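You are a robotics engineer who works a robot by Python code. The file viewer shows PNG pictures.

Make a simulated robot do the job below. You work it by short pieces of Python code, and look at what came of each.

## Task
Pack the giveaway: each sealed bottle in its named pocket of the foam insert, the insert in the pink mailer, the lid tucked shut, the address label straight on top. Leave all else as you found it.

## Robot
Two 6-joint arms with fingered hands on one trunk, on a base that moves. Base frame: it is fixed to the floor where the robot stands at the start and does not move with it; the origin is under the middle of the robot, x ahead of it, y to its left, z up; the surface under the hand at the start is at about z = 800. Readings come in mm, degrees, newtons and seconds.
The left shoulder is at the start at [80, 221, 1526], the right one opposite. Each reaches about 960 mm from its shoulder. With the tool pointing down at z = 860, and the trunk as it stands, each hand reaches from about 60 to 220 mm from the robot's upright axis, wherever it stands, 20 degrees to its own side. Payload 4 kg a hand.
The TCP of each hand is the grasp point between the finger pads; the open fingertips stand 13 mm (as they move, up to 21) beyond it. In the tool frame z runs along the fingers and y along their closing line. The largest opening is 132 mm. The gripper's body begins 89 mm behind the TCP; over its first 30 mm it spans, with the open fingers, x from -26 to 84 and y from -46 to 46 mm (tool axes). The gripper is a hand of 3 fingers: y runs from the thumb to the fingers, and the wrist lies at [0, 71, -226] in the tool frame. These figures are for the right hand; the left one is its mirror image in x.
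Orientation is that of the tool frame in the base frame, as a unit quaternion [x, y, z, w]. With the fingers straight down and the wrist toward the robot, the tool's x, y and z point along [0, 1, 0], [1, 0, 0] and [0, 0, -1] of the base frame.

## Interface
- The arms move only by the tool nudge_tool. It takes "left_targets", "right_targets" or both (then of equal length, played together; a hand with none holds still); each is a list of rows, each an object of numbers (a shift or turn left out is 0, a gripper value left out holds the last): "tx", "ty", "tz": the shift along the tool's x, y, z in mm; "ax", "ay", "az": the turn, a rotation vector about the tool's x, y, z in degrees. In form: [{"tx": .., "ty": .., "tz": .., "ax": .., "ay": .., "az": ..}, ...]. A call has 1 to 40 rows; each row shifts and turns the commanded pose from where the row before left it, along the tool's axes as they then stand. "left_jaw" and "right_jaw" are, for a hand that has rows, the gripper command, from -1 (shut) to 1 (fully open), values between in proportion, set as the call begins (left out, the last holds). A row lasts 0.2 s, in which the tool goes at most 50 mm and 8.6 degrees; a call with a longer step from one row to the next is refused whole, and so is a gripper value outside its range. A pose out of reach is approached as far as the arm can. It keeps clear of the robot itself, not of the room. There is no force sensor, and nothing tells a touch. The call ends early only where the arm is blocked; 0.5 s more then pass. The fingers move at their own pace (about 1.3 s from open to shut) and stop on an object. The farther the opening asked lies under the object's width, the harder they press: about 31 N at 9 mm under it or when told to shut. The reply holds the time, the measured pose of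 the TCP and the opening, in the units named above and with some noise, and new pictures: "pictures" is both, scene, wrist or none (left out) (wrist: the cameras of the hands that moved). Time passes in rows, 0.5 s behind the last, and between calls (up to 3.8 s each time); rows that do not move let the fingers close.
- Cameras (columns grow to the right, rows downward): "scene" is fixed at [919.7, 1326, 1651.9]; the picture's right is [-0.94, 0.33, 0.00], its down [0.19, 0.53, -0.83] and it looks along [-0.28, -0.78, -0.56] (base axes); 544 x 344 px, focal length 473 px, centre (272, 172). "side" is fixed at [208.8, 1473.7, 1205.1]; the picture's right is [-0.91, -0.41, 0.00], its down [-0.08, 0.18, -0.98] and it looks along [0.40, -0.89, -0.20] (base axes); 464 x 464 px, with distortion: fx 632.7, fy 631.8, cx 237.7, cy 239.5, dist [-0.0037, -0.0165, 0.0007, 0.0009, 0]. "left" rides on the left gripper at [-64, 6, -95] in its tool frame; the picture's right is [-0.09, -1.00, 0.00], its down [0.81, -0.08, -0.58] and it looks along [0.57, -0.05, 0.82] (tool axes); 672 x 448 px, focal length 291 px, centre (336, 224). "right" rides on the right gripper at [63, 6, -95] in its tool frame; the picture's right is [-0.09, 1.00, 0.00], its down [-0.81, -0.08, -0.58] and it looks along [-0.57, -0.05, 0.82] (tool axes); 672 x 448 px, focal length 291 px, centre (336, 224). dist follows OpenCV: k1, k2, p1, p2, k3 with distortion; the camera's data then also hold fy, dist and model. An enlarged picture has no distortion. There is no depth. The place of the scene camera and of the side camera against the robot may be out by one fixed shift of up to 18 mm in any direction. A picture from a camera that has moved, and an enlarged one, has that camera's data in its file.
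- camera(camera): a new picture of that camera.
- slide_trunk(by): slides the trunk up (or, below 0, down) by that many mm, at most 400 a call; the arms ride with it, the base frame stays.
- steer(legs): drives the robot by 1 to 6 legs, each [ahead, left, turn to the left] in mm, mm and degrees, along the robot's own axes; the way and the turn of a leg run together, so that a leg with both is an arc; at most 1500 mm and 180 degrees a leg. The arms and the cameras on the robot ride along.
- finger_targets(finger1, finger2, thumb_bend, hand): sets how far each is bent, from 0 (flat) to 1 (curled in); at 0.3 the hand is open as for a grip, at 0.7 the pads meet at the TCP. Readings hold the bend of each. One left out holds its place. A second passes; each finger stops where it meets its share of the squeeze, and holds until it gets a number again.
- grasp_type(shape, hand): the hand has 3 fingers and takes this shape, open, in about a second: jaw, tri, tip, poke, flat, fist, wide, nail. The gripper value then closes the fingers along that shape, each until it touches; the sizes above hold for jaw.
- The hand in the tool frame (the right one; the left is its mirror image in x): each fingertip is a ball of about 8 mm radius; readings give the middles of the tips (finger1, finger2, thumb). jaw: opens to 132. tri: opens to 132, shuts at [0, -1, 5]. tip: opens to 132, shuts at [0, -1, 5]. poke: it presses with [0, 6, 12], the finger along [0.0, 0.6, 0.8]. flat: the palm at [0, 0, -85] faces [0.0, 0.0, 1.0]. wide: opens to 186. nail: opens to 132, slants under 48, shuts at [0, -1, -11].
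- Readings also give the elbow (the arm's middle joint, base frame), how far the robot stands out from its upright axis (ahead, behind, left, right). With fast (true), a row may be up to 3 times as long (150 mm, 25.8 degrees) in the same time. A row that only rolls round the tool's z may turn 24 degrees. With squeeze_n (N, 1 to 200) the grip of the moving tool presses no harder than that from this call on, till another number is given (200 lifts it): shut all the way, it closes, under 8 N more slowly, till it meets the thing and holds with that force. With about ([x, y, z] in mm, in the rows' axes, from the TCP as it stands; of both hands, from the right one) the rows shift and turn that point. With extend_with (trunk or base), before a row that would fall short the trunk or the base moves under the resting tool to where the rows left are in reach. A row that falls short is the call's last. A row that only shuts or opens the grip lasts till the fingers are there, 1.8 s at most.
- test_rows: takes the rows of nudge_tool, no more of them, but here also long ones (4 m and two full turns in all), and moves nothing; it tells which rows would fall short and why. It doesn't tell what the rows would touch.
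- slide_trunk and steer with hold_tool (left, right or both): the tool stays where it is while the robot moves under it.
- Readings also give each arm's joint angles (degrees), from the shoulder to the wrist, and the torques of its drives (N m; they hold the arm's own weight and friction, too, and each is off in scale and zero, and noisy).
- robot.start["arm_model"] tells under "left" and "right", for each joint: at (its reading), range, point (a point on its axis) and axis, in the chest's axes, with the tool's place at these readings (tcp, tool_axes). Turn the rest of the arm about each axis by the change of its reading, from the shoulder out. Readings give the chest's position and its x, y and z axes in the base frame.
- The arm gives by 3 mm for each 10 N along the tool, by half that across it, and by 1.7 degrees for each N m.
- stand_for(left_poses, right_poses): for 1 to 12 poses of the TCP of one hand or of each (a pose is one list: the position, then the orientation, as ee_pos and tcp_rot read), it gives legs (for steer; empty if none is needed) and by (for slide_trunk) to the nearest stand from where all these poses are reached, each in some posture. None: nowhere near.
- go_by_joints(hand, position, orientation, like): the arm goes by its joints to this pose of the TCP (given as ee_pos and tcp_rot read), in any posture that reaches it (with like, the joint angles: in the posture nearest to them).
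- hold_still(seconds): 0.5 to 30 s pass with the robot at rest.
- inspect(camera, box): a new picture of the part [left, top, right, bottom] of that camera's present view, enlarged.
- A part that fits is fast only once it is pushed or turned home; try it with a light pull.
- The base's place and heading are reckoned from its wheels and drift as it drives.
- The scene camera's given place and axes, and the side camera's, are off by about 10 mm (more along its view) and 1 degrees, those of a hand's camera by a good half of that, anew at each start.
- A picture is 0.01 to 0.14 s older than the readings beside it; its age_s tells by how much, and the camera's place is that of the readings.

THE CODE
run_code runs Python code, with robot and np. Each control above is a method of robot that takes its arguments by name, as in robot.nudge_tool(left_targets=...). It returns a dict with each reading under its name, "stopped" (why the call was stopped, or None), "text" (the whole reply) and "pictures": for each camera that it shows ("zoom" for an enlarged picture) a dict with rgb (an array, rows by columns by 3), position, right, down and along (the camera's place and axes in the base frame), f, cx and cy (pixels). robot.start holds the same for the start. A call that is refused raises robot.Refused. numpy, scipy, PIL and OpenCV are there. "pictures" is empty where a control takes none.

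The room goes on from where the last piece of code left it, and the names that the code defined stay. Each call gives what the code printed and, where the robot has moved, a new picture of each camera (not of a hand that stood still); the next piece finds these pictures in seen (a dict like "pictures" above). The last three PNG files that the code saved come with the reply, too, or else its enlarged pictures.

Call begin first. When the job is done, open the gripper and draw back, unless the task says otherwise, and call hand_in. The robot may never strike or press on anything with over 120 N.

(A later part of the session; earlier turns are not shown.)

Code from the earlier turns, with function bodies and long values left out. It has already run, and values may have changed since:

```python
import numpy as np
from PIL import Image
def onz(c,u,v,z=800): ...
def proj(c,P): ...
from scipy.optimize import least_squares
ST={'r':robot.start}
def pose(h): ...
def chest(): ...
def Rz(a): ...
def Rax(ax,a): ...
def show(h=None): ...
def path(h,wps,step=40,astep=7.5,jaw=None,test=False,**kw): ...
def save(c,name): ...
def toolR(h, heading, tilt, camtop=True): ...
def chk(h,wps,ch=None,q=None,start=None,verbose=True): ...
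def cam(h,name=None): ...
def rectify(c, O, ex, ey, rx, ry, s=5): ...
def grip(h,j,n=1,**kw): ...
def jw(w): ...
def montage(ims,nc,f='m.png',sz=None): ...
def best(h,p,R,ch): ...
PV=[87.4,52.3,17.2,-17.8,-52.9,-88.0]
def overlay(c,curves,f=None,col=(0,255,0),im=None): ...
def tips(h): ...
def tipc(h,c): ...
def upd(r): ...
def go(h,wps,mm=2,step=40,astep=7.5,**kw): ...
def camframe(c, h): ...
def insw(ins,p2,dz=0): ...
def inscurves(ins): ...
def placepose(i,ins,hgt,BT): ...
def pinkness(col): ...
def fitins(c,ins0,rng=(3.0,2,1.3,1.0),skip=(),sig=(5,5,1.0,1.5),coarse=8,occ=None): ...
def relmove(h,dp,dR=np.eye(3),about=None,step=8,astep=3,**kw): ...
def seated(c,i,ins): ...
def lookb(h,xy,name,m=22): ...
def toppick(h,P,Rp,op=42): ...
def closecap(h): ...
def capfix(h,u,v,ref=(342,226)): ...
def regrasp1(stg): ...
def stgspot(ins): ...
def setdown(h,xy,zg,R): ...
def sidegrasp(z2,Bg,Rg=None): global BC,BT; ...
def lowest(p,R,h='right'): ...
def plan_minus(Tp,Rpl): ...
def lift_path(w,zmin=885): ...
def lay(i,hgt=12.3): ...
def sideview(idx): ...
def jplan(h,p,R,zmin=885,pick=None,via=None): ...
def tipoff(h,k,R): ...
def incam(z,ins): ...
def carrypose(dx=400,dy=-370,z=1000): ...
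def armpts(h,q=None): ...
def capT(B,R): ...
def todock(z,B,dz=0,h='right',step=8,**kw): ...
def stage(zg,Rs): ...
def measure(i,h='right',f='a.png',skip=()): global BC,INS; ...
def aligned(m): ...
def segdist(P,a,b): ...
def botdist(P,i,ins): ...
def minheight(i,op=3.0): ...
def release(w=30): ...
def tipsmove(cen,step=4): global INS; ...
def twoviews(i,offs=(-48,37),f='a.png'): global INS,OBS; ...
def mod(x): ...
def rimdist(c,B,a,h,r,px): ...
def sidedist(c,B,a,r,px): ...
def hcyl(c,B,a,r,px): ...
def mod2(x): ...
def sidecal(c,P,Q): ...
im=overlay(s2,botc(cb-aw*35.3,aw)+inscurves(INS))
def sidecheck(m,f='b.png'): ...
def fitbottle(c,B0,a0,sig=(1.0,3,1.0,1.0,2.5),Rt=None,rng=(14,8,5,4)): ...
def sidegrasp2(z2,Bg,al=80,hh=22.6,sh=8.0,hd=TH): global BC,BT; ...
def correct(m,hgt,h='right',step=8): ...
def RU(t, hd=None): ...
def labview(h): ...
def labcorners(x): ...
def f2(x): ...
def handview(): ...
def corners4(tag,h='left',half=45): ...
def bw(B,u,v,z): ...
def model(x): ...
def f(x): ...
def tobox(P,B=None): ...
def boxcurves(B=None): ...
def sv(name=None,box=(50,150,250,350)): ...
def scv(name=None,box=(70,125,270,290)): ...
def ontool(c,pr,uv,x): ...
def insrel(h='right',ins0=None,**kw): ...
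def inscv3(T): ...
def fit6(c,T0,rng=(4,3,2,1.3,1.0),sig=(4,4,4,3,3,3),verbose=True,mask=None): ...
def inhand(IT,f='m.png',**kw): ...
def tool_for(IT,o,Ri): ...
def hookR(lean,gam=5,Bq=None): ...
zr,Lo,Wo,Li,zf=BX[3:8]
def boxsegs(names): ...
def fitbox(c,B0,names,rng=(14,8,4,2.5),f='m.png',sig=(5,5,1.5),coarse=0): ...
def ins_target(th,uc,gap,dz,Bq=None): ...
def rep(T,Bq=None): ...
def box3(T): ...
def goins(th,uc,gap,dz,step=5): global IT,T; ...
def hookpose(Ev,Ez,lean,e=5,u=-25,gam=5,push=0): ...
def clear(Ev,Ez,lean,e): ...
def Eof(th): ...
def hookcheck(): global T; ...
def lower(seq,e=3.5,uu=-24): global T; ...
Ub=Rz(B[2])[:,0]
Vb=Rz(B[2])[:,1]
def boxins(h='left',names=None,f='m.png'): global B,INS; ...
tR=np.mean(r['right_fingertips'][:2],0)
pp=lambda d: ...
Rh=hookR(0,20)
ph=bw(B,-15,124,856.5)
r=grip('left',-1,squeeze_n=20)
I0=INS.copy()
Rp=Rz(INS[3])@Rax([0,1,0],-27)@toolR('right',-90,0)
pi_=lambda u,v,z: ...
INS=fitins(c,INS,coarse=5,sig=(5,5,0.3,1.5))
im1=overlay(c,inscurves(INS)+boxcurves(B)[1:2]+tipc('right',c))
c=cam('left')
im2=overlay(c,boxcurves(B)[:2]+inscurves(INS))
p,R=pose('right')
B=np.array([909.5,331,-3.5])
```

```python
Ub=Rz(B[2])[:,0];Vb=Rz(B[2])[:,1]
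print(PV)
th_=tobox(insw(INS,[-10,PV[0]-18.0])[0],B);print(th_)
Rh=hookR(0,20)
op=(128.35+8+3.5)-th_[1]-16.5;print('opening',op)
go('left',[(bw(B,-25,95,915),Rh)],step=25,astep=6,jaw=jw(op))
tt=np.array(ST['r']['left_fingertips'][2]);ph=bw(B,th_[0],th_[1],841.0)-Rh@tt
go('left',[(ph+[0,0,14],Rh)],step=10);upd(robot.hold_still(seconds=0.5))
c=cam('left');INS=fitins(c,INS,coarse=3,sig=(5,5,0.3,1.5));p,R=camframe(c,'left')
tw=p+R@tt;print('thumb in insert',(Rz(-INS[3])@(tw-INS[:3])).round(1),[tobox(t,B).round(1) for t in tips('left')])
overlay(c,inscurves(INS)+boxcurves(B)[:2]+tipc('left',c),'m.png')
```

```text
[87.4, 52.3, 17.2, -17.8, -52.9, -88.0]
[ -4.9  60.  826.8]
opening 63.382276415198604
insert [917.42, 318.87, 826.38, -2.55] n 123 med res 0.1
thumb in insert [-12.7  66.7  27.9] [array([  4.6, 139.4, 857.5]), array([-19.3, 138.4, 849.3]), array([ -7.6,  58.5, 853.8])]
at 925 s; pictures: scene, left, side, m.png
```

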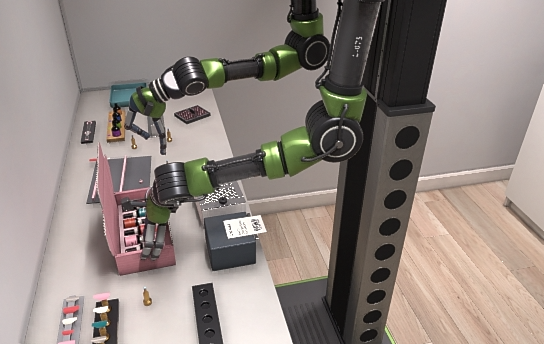

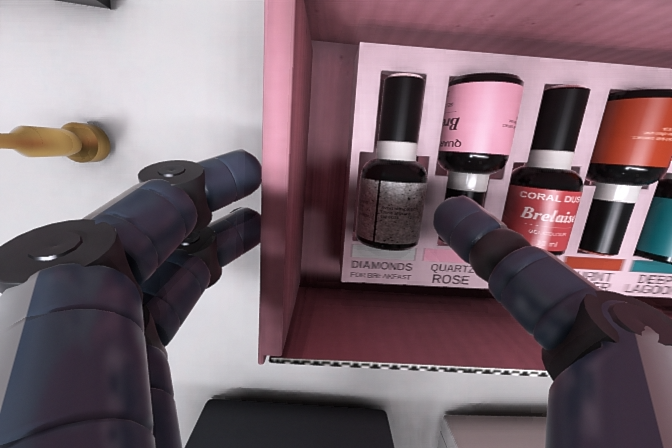

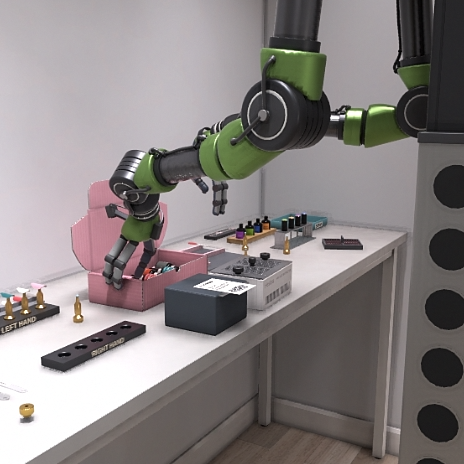

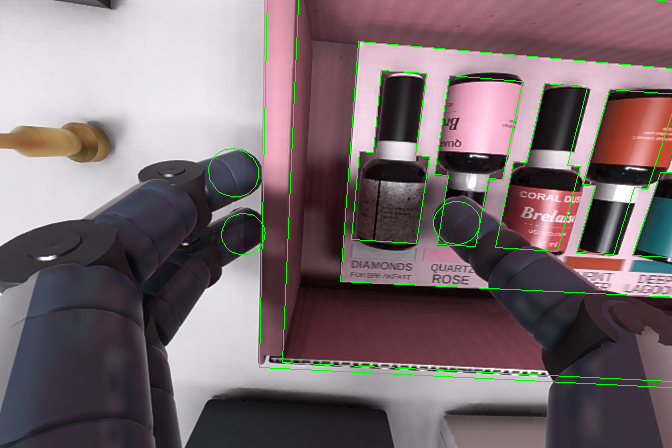

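```python
relmove('left',np.array([0,0,-14.7])+Vb*1.0,step=2.5)
for w_ in (56,50):
    r=grip('left',jw(w_),squeeze_n=12);upd(robot.hold_still(seconds=0.5))
    c=cam('left');INS[:2]+=Vb[:2]*1.5;INS=fitins(c,INS,coarse=4,sig=(5,5,0.3,1.5))
    B=fitbox(c,B-np.r_[Vb[:2]*1.5,0],[('Lout',.02,.98),('Lin',.02,.98),('Fin',.6,.98),('Lfl',.3,.98)],rng=(6,4,2),f=None)
    print(r['left_grip_width'],'insert in box',tobox(INS[:3],B).round(1),INS[3]-B[2])
overlay(c,inscurves(INS)+boxcurves(B)+tipc('left',c),'m.png')
```

```text
insert [916.48, 320.63, 826.56, -2.73] n 110 med res 0.1
box [912.82, 327.47, -3.43] n 67 med px 0.38
56.7 insert in box [  4.1  -6.6 826.6] 0.7052450111600348
insert [915.65, 329.1, 826.63, -3.13] n 110 med res 0.1
box [912.47, 324.5, -3.07] n 78 med px 0.49
50.4 insert in box [  2.9   4.8 826.6] -0.06213918921729622
at 930 s; pictures: scene, left, side, m.png
```

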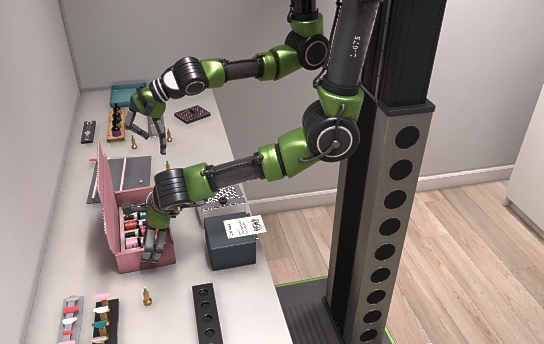

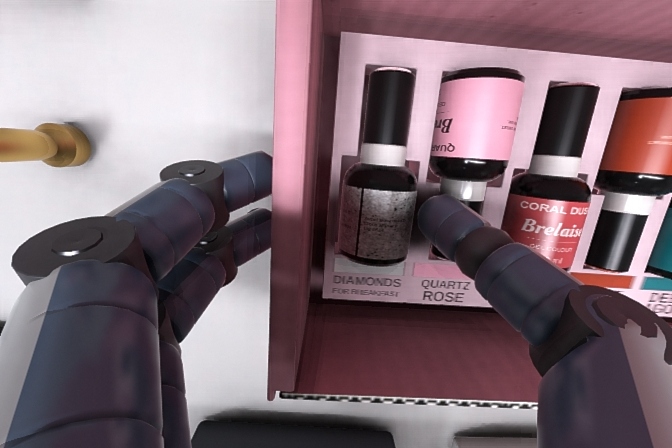

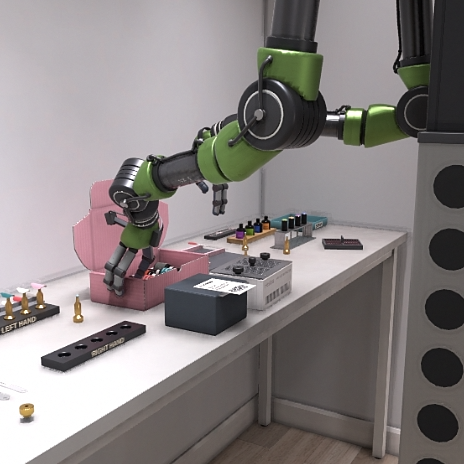

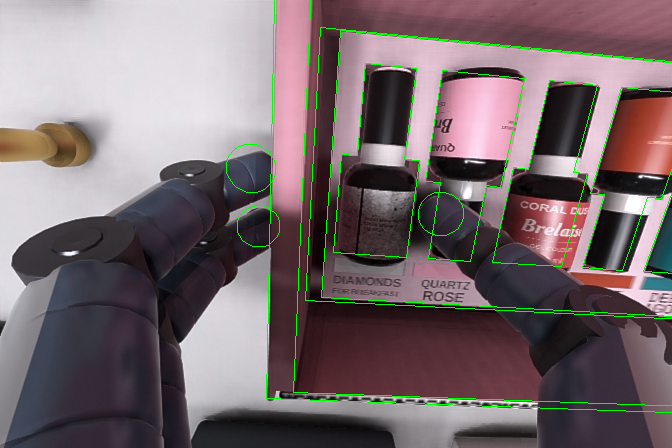

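```python
relmove('left',np.array([0,0,4.]),step=1.5,jaw=jw(56));relmove('left',np.array([0,0,50.]),step=10)
go('left',[(bw(B,-70,0,1000),toolR('left',B[2],40))],step=25,astep=5,jaw=1.0);upd(robot.hold_still(seconds=0.5))
INS[:2]=bw(B,5,0,0)[:2];z=boxins()
```

```text
box [910.21, 323.68, -3.14] n 172 med px 0.29
insert [915.29, 328.17, 827.34, -2.98] n 265 med res 0.19
insert in box [  4.8   4.8 827.3] yaw 0.16
at 935 s; pictures: scene, left, side, m.png
```

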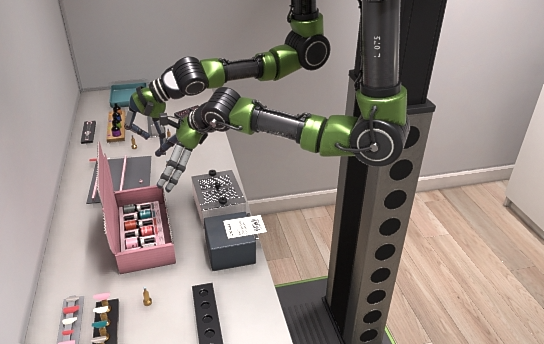

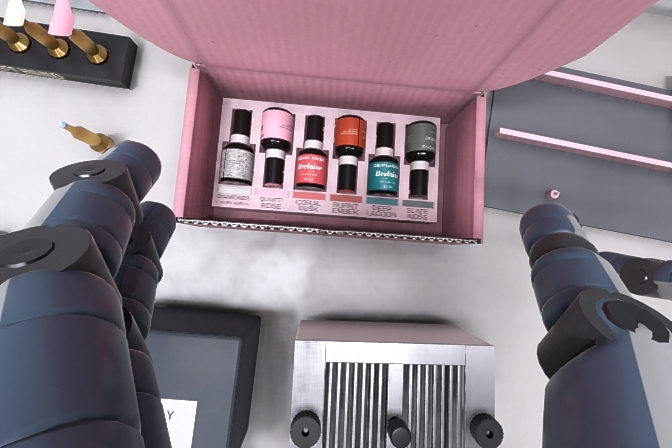

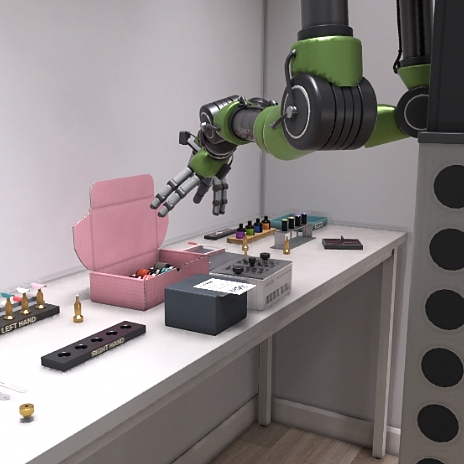

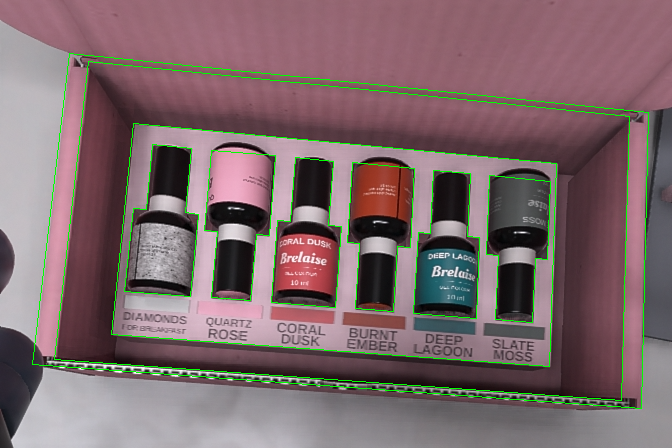

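```python
R=toolR('left',B[2],88);p=bw(B,-130,20,965);print(best('left',p,R,chest()),lowest(p,R,'left'))
go('left',[(bw(B,-130,20,1000),toolR('left',B[2],65)),(p,R)],step=25,astep=6);upd(robot.hold_still(seconds=0.5))
c=cam('left','lidfront');save(c,'z.png')
im=rectify(c,bw(B,66,0,864.3),-Vb,[0,0,-1],(-190,190),(-210,20),3);Image.fromarray(im).save('m.png')
```

```text
[(46, [-60, -20, 0, 75, 38, 39, 61]), (22, [-60, -20, 0, 75, -142, -39, -120])] [791.6 315.2 936.6]
left hand would fall short: row 6, 7, 8, 9 (row 6: joint 6 at its end (1 is at the shoulder); short by 10.0 mm and 6.0 degrees; another posture of the arm reaches the last pose; with extend_with the robot looks for a place from which the rows are in reach)
left fingertips at the last pose, as now bent (base frame): [[792.0, 425.0, 977.0], [791.0, 426.0, 953.0], [783.0, 277.0, 964.0]]
  wp [ 781.5  350.8 1000. ] q [-54.2 -27.7   0.  104.1 -66.5 -14.5 172. ] err 20.2 margin 0.0
  wp [781.5 350.8 965. ] q [ -71.8  -15.6    0.    69.7 -126.   -45.   172. ] err 225.5 margin 0.0
Traceback (most recent call last):
  File "code180", line 3, in <module>
    go('left',[(bw(B,-130,20,1000),toolR('left',B[2],65)),(p,R)],step=25,astep=6);upd(robot.hold_still(seconds=0.5))
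    ~~^^^^^^^^^^^^^^^^^^^^^^^^^^^^^^^^^^^^^^^^^^^^^^^^^^^^^^^^^^^^^^^^^^^^^^^^^^^
  File "code36", line 7, in go
    print(t);chk(h,wps);raise RuntimeError('path check failed')
                        ^^^^^^^^^^^^^^^^^^^^^^^^^^^^^^^^^^^^^^^
RuntimeError: path check failed
at 935 s; pictures: scene, side
```

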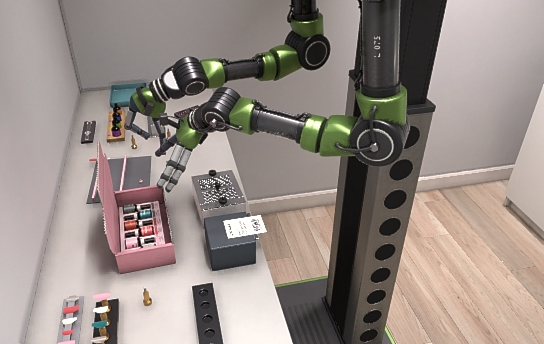

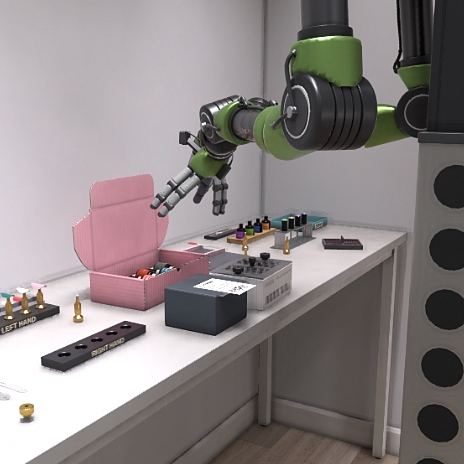

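```python
cands=[]
for uu,vv,zz,hd,tl in [(-90,110,990,-20,72),(-90,130,980,-30,78),(-110,110,1000,-25,70),(-80,90,970,-20,75),(-100,150,990,-35,80)]:
    R=toolR('left',B[2]+hd,tl);p=bw(B,uu,vv,zz);q,e,m=chk('left',[(p,R)],verbose=False);print(uu,vv,zz,hd,tl,q.round(),round(e,1),round(m,1));cands.append((p,R,e,m))
p,R,_,_=[c_ for c_ in cands if c_[2]<1 and c_[3]>5][-1]
go('left',[(p,R)],step=25,astep=6);upd(robot.hold_still(seconds=0.5))
c=cam('left','lidfront')
im=rectify(c,bw(B,66,0,864.3),-Vb,[0,0,-1],(-190,190),(-210,20),3);Image.fromarray(im).save('m.png')
```

```text
-90 110 990 -20 72 [  5. -28.   0.  98.  85. -61.  -4.] 0.2 37.7
-90 130 980 -30 78 [ 20. -21.   0.  87.  83. -84. -15.] 0.2 30.7
-110 110 1000 -25 70 [ 10. -29.   0. 102.  80. -70.  -1.] 0.2 36.1
-80 90 970 -20 75 [ -1. -24.   0.  90.  93. -55. -12.] 0.3 38.6
-100 150 990 -35 80 [ 28. -19.   0.  86.  79. -97. -18.] 0.3 18.0
at 938 s; pictures: scene, left, side, m.png
```

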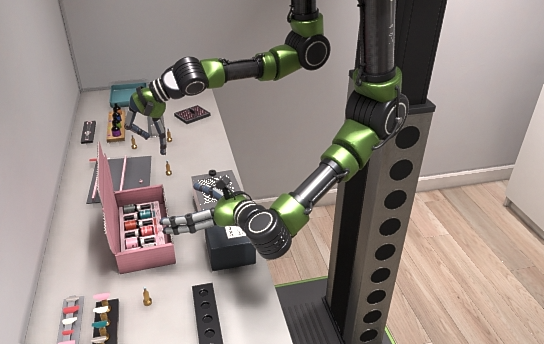

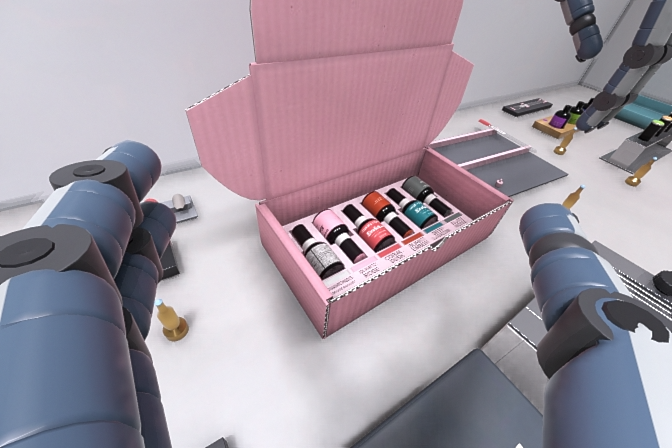

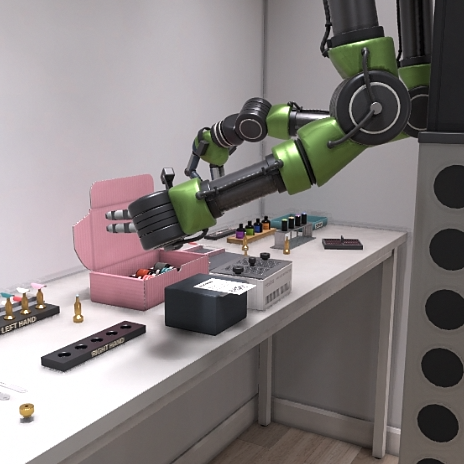

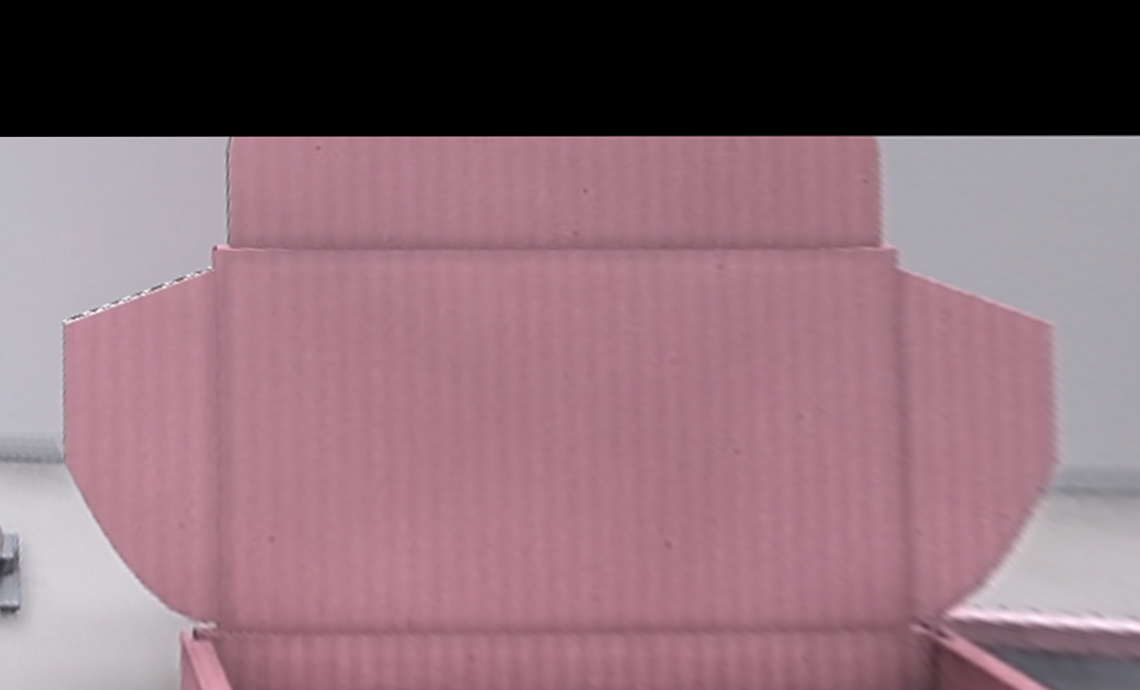

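```python
R=hookR(30,15);go('left',[(bw(B,-60,220,1010),R)],step=25,astep=6)
for k in range(2):r=upd(robot.finger_targets(finger1=0.33,finger2=0.33,thumb_bend=1.0,hand='left'))
print(r['left_fingertips']);t2=np.array([12,69.,5])
Rw=hookR(48,0)
def wingpt(al,d=38,off=11,s=78,sg=1,lid=-2):
    a=np.radians(al);l=np.radians(lid)
    out=-d*np.sin(a)+off*np.cos(a);v=115+d*np.cos(a)+off*np.sin(a)
    return bw(B,67+out*np.cos(l)-s*np.sin(l),sg*v,864.3+s*np.cos(l)+out*np.sin(l))
for al in (0,45,100):print(al,tobox(wingpt(al),B).round(1),best('left',wingpt(al)-Rw@t2,Rw,chest())[:1])
P0=wingpt(0,off=22)
go('left',[(bw(B,20,215,950)-Rw@t2,Rw),(P0+Vb*50-Rw@t2,Rw),(P0-Rw@t2,Rw)],step=20,astep=6);upd(robot.hold_still(seconds=0.5))
print([tobox(t,B).round(1) for t in tips('left')]);save(sv(),'s.png');save(cam('right'),'z.png')
```

```text
[[-11.4, 68.9, 4.6], [11.6, 69.3, 5.4], [0.4, 21.8, -13.8]]
0 [ 80.7 153.  941.9] [(18, [12, 33, 0, 34, 85, -97, 66])]
45 [ 50.6 149.6 942.9] [(17, [12, 24, 0, 49, 85, -98, 72])]
100 [ 30.4 119.2 943.6] [(20, [9, 19, 0, 57, 87, -95, 75])]
[array([114.9, 153.2, 941. ]), array([ 91.9, 152.7, 940.3]), array([104.4, 147.7, 991.8])]
at 948 s; pictures: scene, left, side, s.png, z.png
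```

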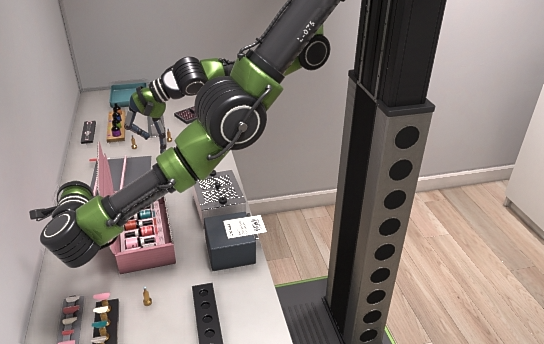

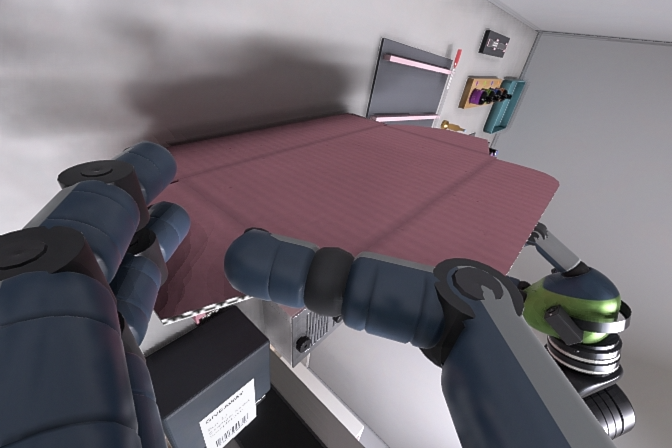

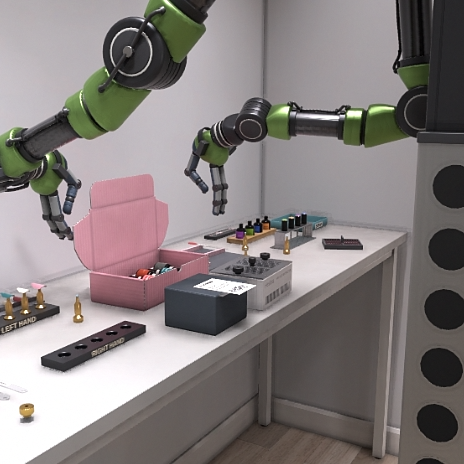

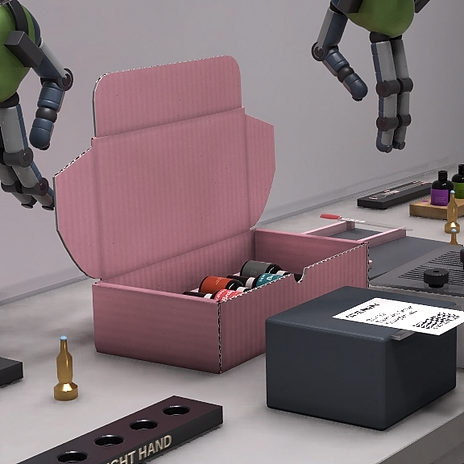

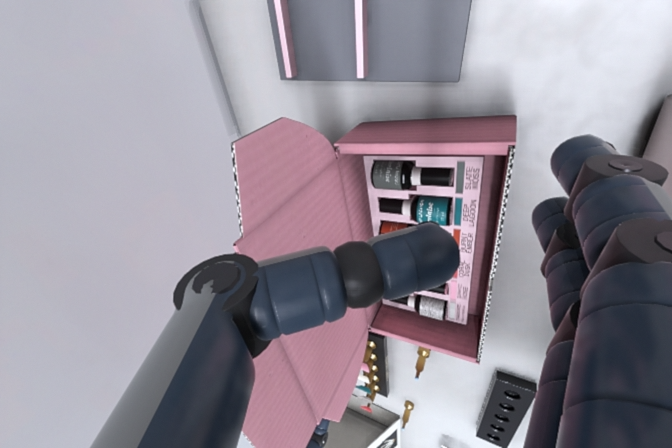

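```python
ims=[]
go('left',[(wingpt(a_)-Rw@t2,Rw) for a_ in (0,10,20,30,45)],step=4);upd(robot.hold_still(seconds=0.5));ims.append(sv());i1=scv()
go('left',[(wingpt(a_)-Rw@t2,Rw) for a_ in (30,15,0)],step=5);upd(robot.hold_still(seconds=1));ims.append(sv());i2=scv()
montage(ims,2,'m.png');montage([i1,i2],2,'s.png')
```

```text
at 955 s; pictures: scene, left, side, m.png, s.png
```

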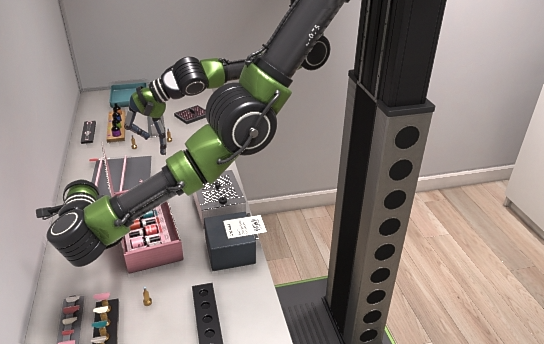

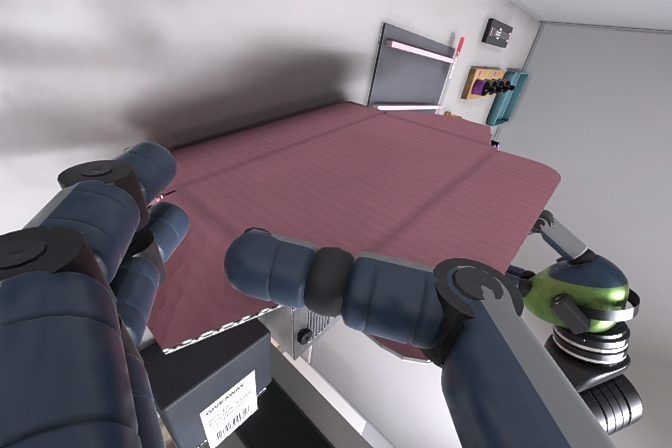

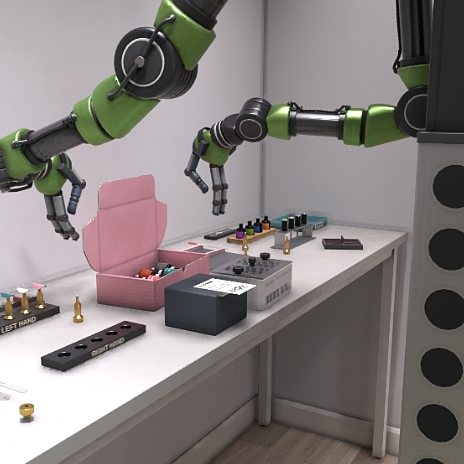

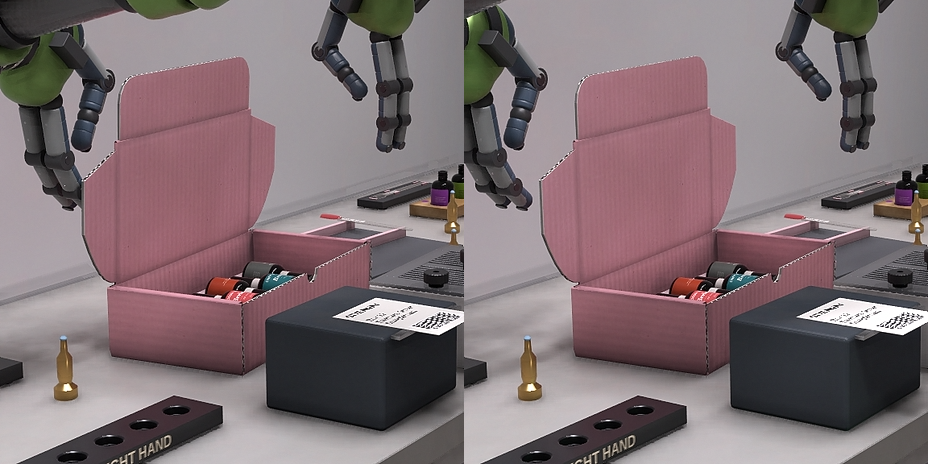

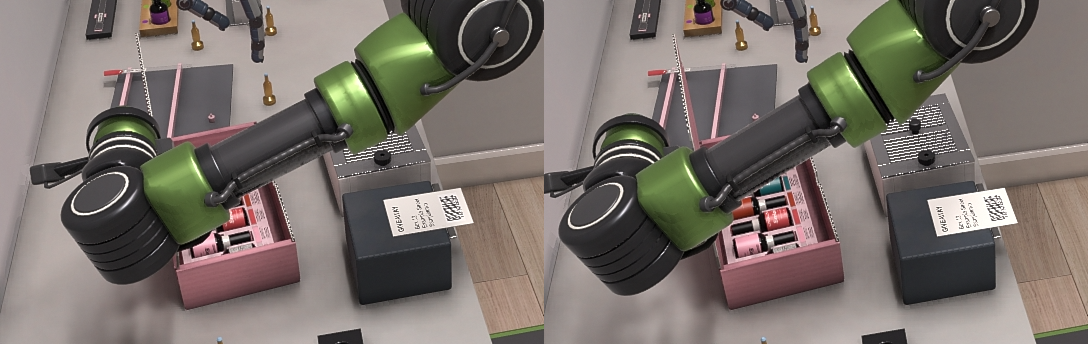

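```python
c=cam('right');Pb_=[onz(c,*q,zr) for q in [(0,0)]]
save(c,'z.png');B0_=B.copy()
B=np.array([B[0]-6,B[1]+6,B[2]+0]);overlay(c,boxcurves(B0_),'m.png')
```

```text
at 955 s; pictures: z.png, m.png
```

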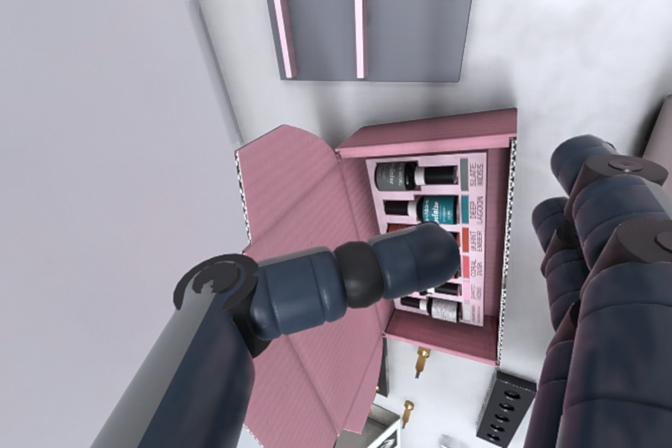

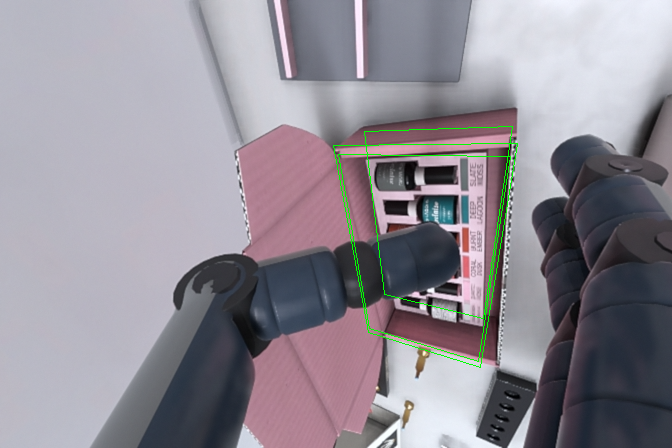

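```python
def box_from(c,pts):
    # pts: name->pixel of outer rim corners
    L=dict(FL=(-Wo/2,Lo/2),FR=(-Wo/2,-Lo/2),BL=(Wo/2,Lo/2),BR=(Wo/2,-Lo/2))
    o=least_squares(lambda x:np.concatenate([proj(c,bw(x,*L[k],zr))-np.array(q) for k,q in pts.items()]),B);print(o.x.round(1),o.fun.round(1));return o.x
Brel=tobox(INS[:3],B0_)
B=box_from(c,dict(FL=(502,364),FR=(517,135),BR=(336,150),BL=(383,336)))
B=fitbox(c,B,['Rbot','FRv','BRv',('Fin',.02,.42),('Fin',.58,.98),('Lout',.02,.95)],rng=(4,3,2),f=None)
Ub=Rz(B[2])[:,0];Vb=Rz(B[2])[:,1];INS=np.r_[bw(B,*Brel),B[2]+0.16]
def pinR(Bq=None):return Rz((B if Bq is None else Bq)[2])@Rax([0,1,0],-30)@toolR('right',-90,0)
Rp=pinR();tR=np.array([0,82.3,1.5]);pin=lambda u,v,z:bw(B,u,v,z)-Rp@tR
print(best('right',pin(-38,0,836),Rp,chest())[:1])
go('left',[(wingpt(0,off=30,d=45,s=62)-hookR(48,0)@t2,hookR(48,0))],step=10)
go('right',[(pin(-50,-20,925),Rp),(pin(-39,0,870),Rp)],step=20);upd(robot.hold_still(seconds=0.5))
c=cam('right');INS=fitins(c,INS,coarse=4,sig=(5,5,0.3,1.5));print(tobox(INS[:3],B));overlay(c,inscurves(INS)+boxcurves(B)[1:2]+tipc('right',c),'m.png')
```

```text
[900.7 322.4   1.3] [-1.4  5.3  0.8 -1.7 -1.8 -0.5 -0.4  1.9]
box [902.2, 322.53, 1.03] n 139 med px 0.23
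[(67, [-34, 1, 0, 70, 97, 25, 93])]
insert [907.16, 329.51, 827.2, 1.04] n 131 med res 0.19
[  5.1   6.9 827.2]
at 959 s; pictures: scene, right, left, side, m.png
```

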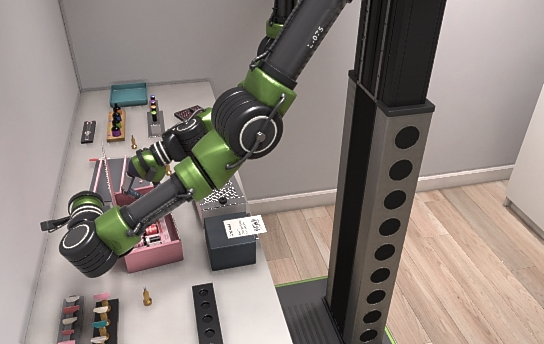

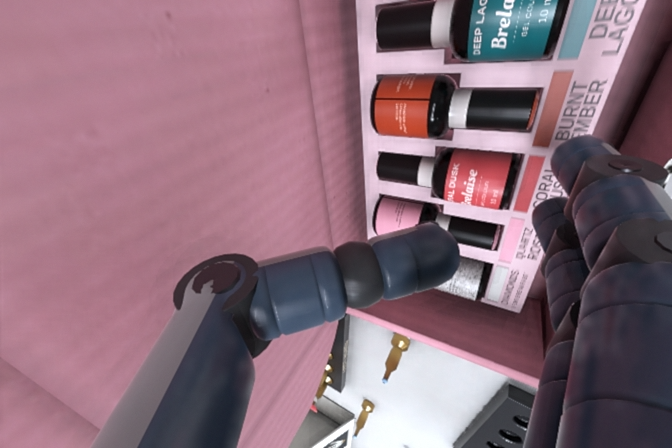

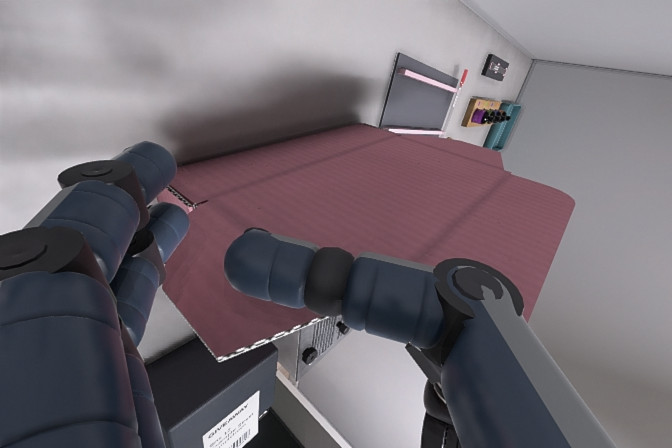

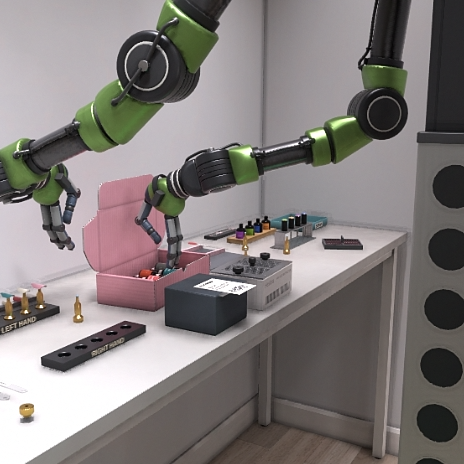

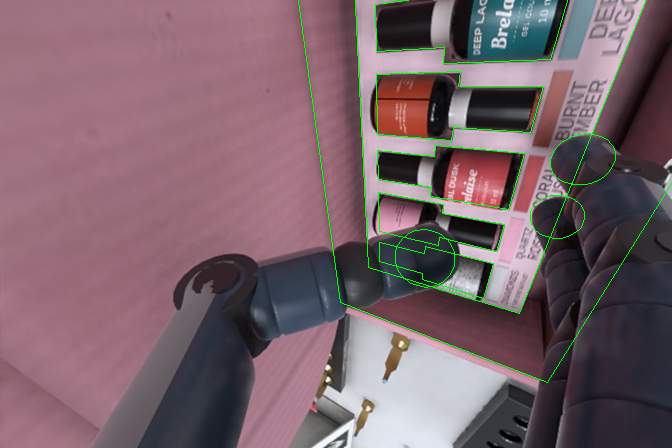

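```python
Rq=toolR('right',B[2]-180,0)
fv=tobox(insw(INS,[-15,PV[4]+18.6])[0],B);print(fv)
op=fv[1]+(128.35+9+3)-16.5;print(op)
go('right',[(pin(-55,-10,915),Rp)],step=15)
go('right',[(bw(B,-60,-60,935),toolR('right',B[2]-135,0)),(bw(B,-30,-85,915),Rq)],step=20,astep=6,jaw=jw(op))
tf=np.mean(ST['r']['right_fingertips'][:2],0);pq=bw(B,fv[0],fv[1],839.5)-Rq@tf
print(best('right',pq,Rq,chest())[:1])
go('right',[(pq+[0,0,40],Rq),(pq+[0,0,14],Rq)],step=10);upd(robot.hold_still(seconds=0.5))
c=cam('right');INS=fitins(c,INS,coarse=3,sig=(5,5,0.3,1.5));p,R=camframe(c,'right')
print('tips in insert',[(Rz(-INS[3])@(p+R@np.array(t)-INS[:3])).round(1) for t in ST['r']['right_fingertips']],[tobox(t,B).round(1) for t in tips('right')])
B=fitbox(c,B,[('Rout',.02,.98),('Rin',.02,.98),('Fin',.02,.42),('Rfl',.3,.98)],rng=(6,4,2),f=None);print(tobox(INS[:3],B))
overlay(c,inscurves(INS)+boxcurves(B)[:2]+tipc('right',c),'m.png')
```

```text
[ -9.9 -27.4 827.2]
96.44662493338018
[(29, [-25, 20, 0, 51, -38, -86, -63])]
insert [906.24, 328.79, 826.87, 1.14] n 116 med res 0.19
tips in insert [array([-27.5, -35. ,  27.2]), array([ -2.5, -34.6,  26.6]), array([ -14.9, -147.4,   27.9])] [array([-23. , -28.2, 854.1]), array([  2. , -27.7, 853.5]), array([ -10.2, -140.6,  854.7])]
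box [901.18, 324.53, 1.31] n 82 med px 0.3
[  5.2   4.1 826.9]
at 967 s; pictures: scene, right, side, m.png
```

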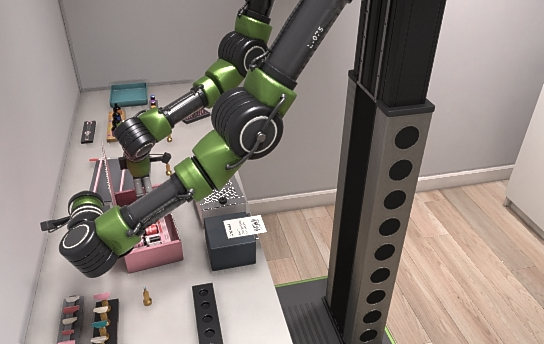

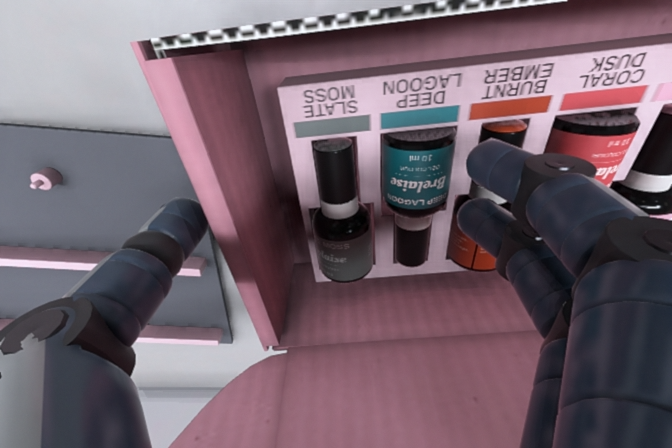

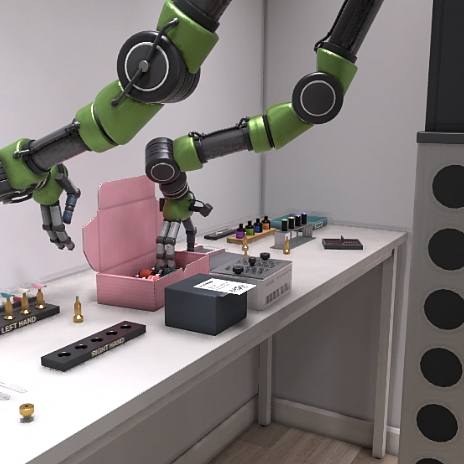

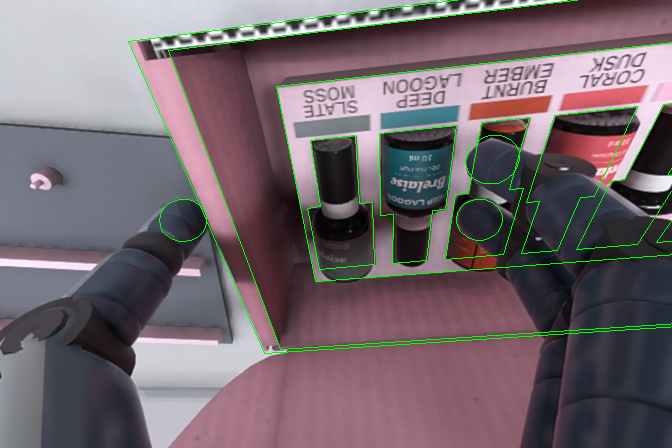

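```python
relmove('right',np.array([0,0,-14.0]),step=2.5)
def meas_r():
    global INS,B
    upd(robot.hold_still(seconds=0.5));c=cam('right');INS=fitins(c,INS,coarse=4,sig=(5,5,0.3,1.5))
    B=fitbox(c,B,[('Rout',.02,.98),('Rin',.02,.98),('Fin',.02,.42),('Rfl',.3,.98)],rng=(8,5,3,2),f=None);q=tobox(INS[:3],B);print(ST['r']['right_grip_width'],'insert in box',q.round(1),round(INS[3]-B[2],2));return c,q
c,q=meas_r();w_=op
for k in range(3):
    if q[1]<1.7:break
    w_-=3.3;grip('right',jw(w_),squeeze_n=12);c,q=meas_r()
overlay(c,inscurves(INS)+boxcurves(B)[:2]+tipc('right',c),'m.png')
```

```text
insert [907.48, 327.66, 825.9, 1.22] n 102 med res 0.13
box [902.29, 324.0, 1.29] n 89 med px 0.5
95.5 insert in box [  5.3   3.5 825.9] -0.06
insert [907.39, 327.69, 826.04, 1.21] n 101 med res 0.18
box [902.2, 324.04, 1.3] n 87 med px 0.53
92.6 insert in box [  5.3   3.5 826. ] -0.09
insert [907.4, 327.6, 825.9, 1.19] n 101 med res 0.11
box [902.18, 324.06, 1.3] n 88 med px 0.51
90.5 insert in box [  5.3   3.4 825.9] -0.11
insert [907.09, 323.09, 825.81, 1.7] n 98 med res 0.11
box [902.16, 326.51, 1.21] n 88 med px 0.66
86.6 insert in box [  4.9  -3.5 825.8] 0.48
at 973 s; pictures: scene, right, side, m.png
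```

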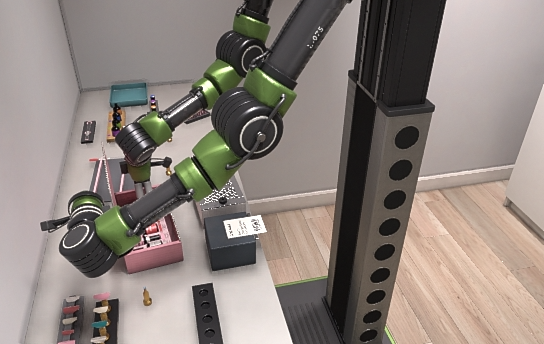

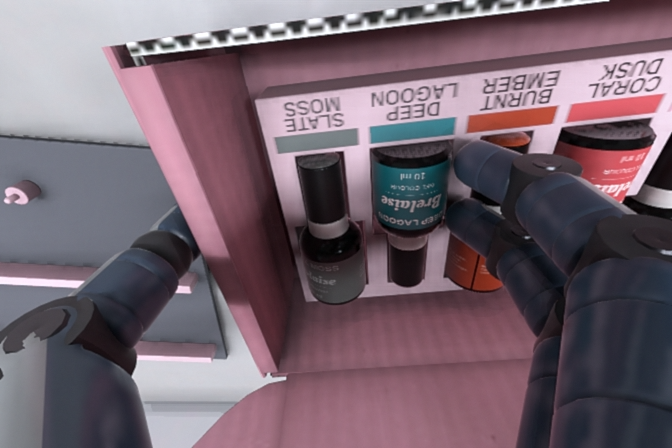

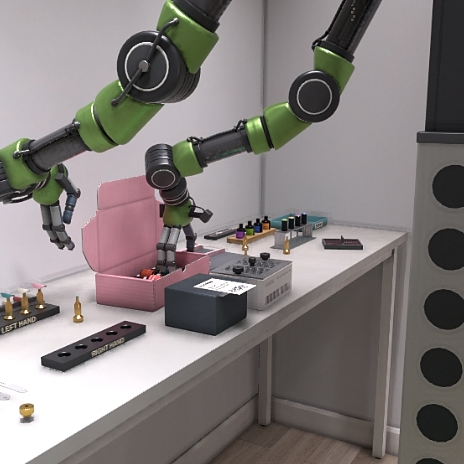

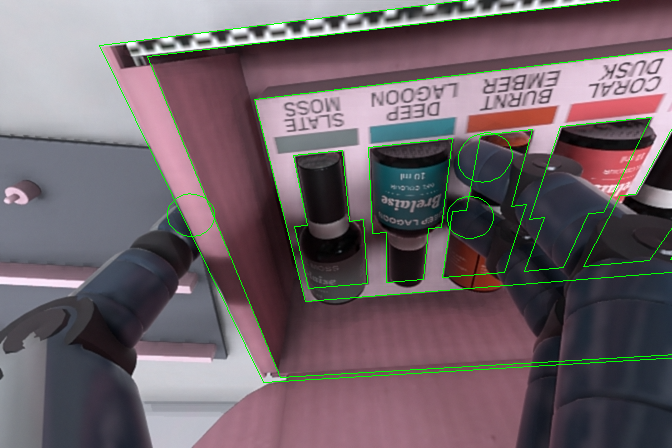

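```python
relmove('right',np.array([0,0,6.]),step=2);relmove('right',np.array([0,0,60.])-Ub*15,step=10,jaw=jw(95))
Ub=Rz(B[2])[:,0];Vb=Rz(B[2])[:,1]
go('right',[(bw(B,-60,-60,935),toolR('right',B[2]-135,0))],step=20,astep=6)
for k in range(2):r=upd(robot.finger_targets(finger1=0.22,finger2=0.22,thumb_bend=1.0,hand='right'))
print(r['right_fingertips']);tR=np.mean(r['right_fingertips'][:2],0)
Rp=pinR()
go('right',[(pin(-55,-10,915),Rp),(pin(-39,0,860),Rp)],step=20,astep=6);upd(robot.hold_still(seconds=0.5))
c=cam('right');INS=fitins(c,INS,coarse=4,sig=(5,5,0.3,1.5));print(tobox(INS[:3],B));overlay(c,inscurves(INS)+boxcurves(B)[1:2]+tipc('right',c),'m.png');print(ST['r']['right_joint torques']);show('right')
```

```text
[[12.3, 82.1, 0.8], [-11.7, 82.7, 1.8], [-0.2, 24.9, -23.9]]
insert [906.51, 325.09, 825.8, 1.51] n 127 med res 0.18
[  4.3  -1.5 825.8]
[-1.36, 9.74, -0.36, 9.45, -0.39, 0.25, 0.17]
right [933.4 327.5 899.7] z [0.501, 0.016, -0.865] y [-0.865, -0.022, -0.501] w 47.9 q [-34.7, -1.0, 0.0, 76.0, -75.4, -26.6, -96.1]
at 984 s; pictures: scene, right, side, m.png
```

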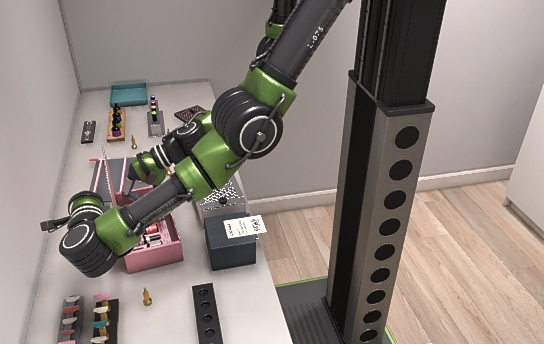

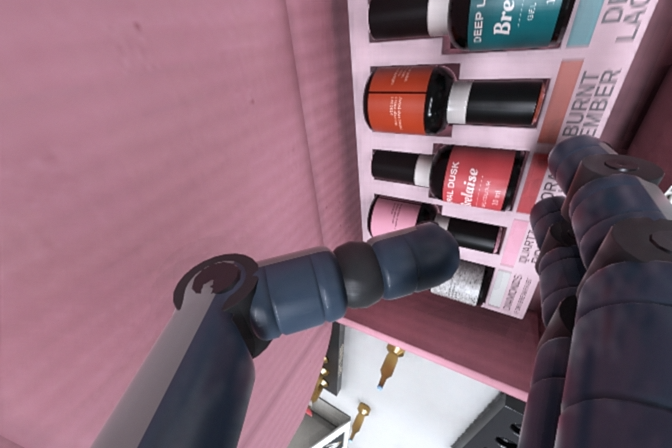

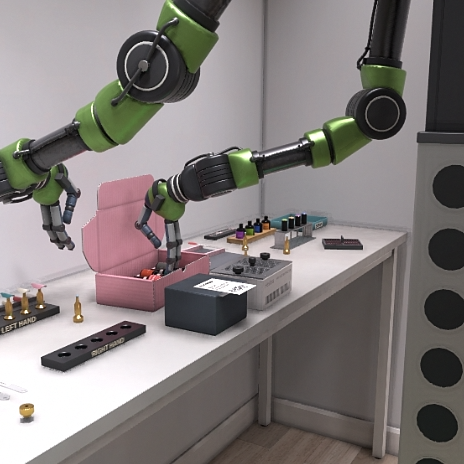

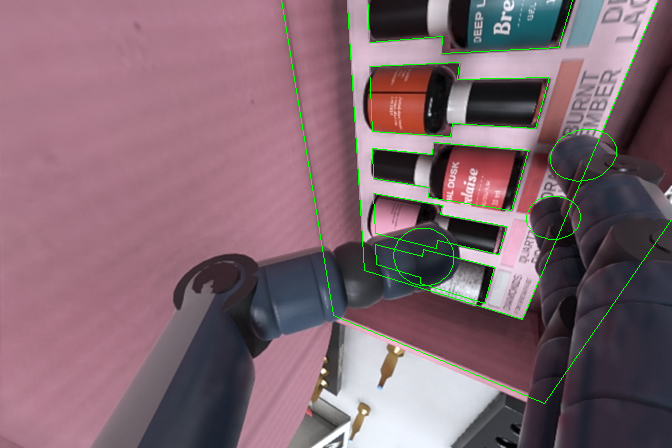

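```python
go('right',[(pin(-37.5,0,838),Rp)],step=5,squeeze_n=30)
for z_ in (835,833,831):
    r=path('right',[(pin(-37.5,0,z_),Rp)],step=1);print(z_,r['right_joint torques'],r['right_fingertips'][:2],[tobox(t,B).round(1) for t in tips('right')[:2]])
Rw=hookR(48,0);t2=np.array(ST['r']['left_fingertips'][1])
wl=lambda a_,**k:(wingpt(a_,**{**dict(d=43,s=66,lid=0),**k})-Rw@t2,Rw)
go('left',[wl(0,off=22)]+[wl(a_) for a_ in (0,10,20,30,45)],step=4,squeeze_n=30);upd(robot.hold_still(seconds=0.5));ims=[sv()];i1=cam('right')
go('left',[wl(a_) for a_ in (30,15,0)],step=5);upd(robot.hold_still(seconds=1));ims.append(sv());i2=cam('right')
montage(ims,2,'m.png');montage([i1,i2],2,'s.png')
```

```text
835 [-0.55, 10.31, 0.65, 8.47, -0.6, 0.45, 0.32] [[12.3, 82.1, 0.8], [-12.0, 82.7, 2.2]] [array([-37.1, -11.9, 836.2]), array([-36.8,  12.4, 834.6])]
833 [-1.0, 7.35, -0.24, 5.52, -0.08, 0.44, 0.1] [[12.0, 82.5, 2.2], [-11.8, 83.5, 0.8]] [array([-36.5, -11.2, 834.2]), array([-38.2,  12.6, 835. ])]
831 [-1.16, 5.7, 0.06, 0.05, 0.46, 0.49, 0.32] [[12.1, 82.3, 0.7], [-12.2, 82.5, 0.2]] [array([-36.7, -11.1, 835.2]), array([-37.1,  13.2, 835.5])]
at 998 s; pictures: scene, right, left, side, m.png, s.png
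```

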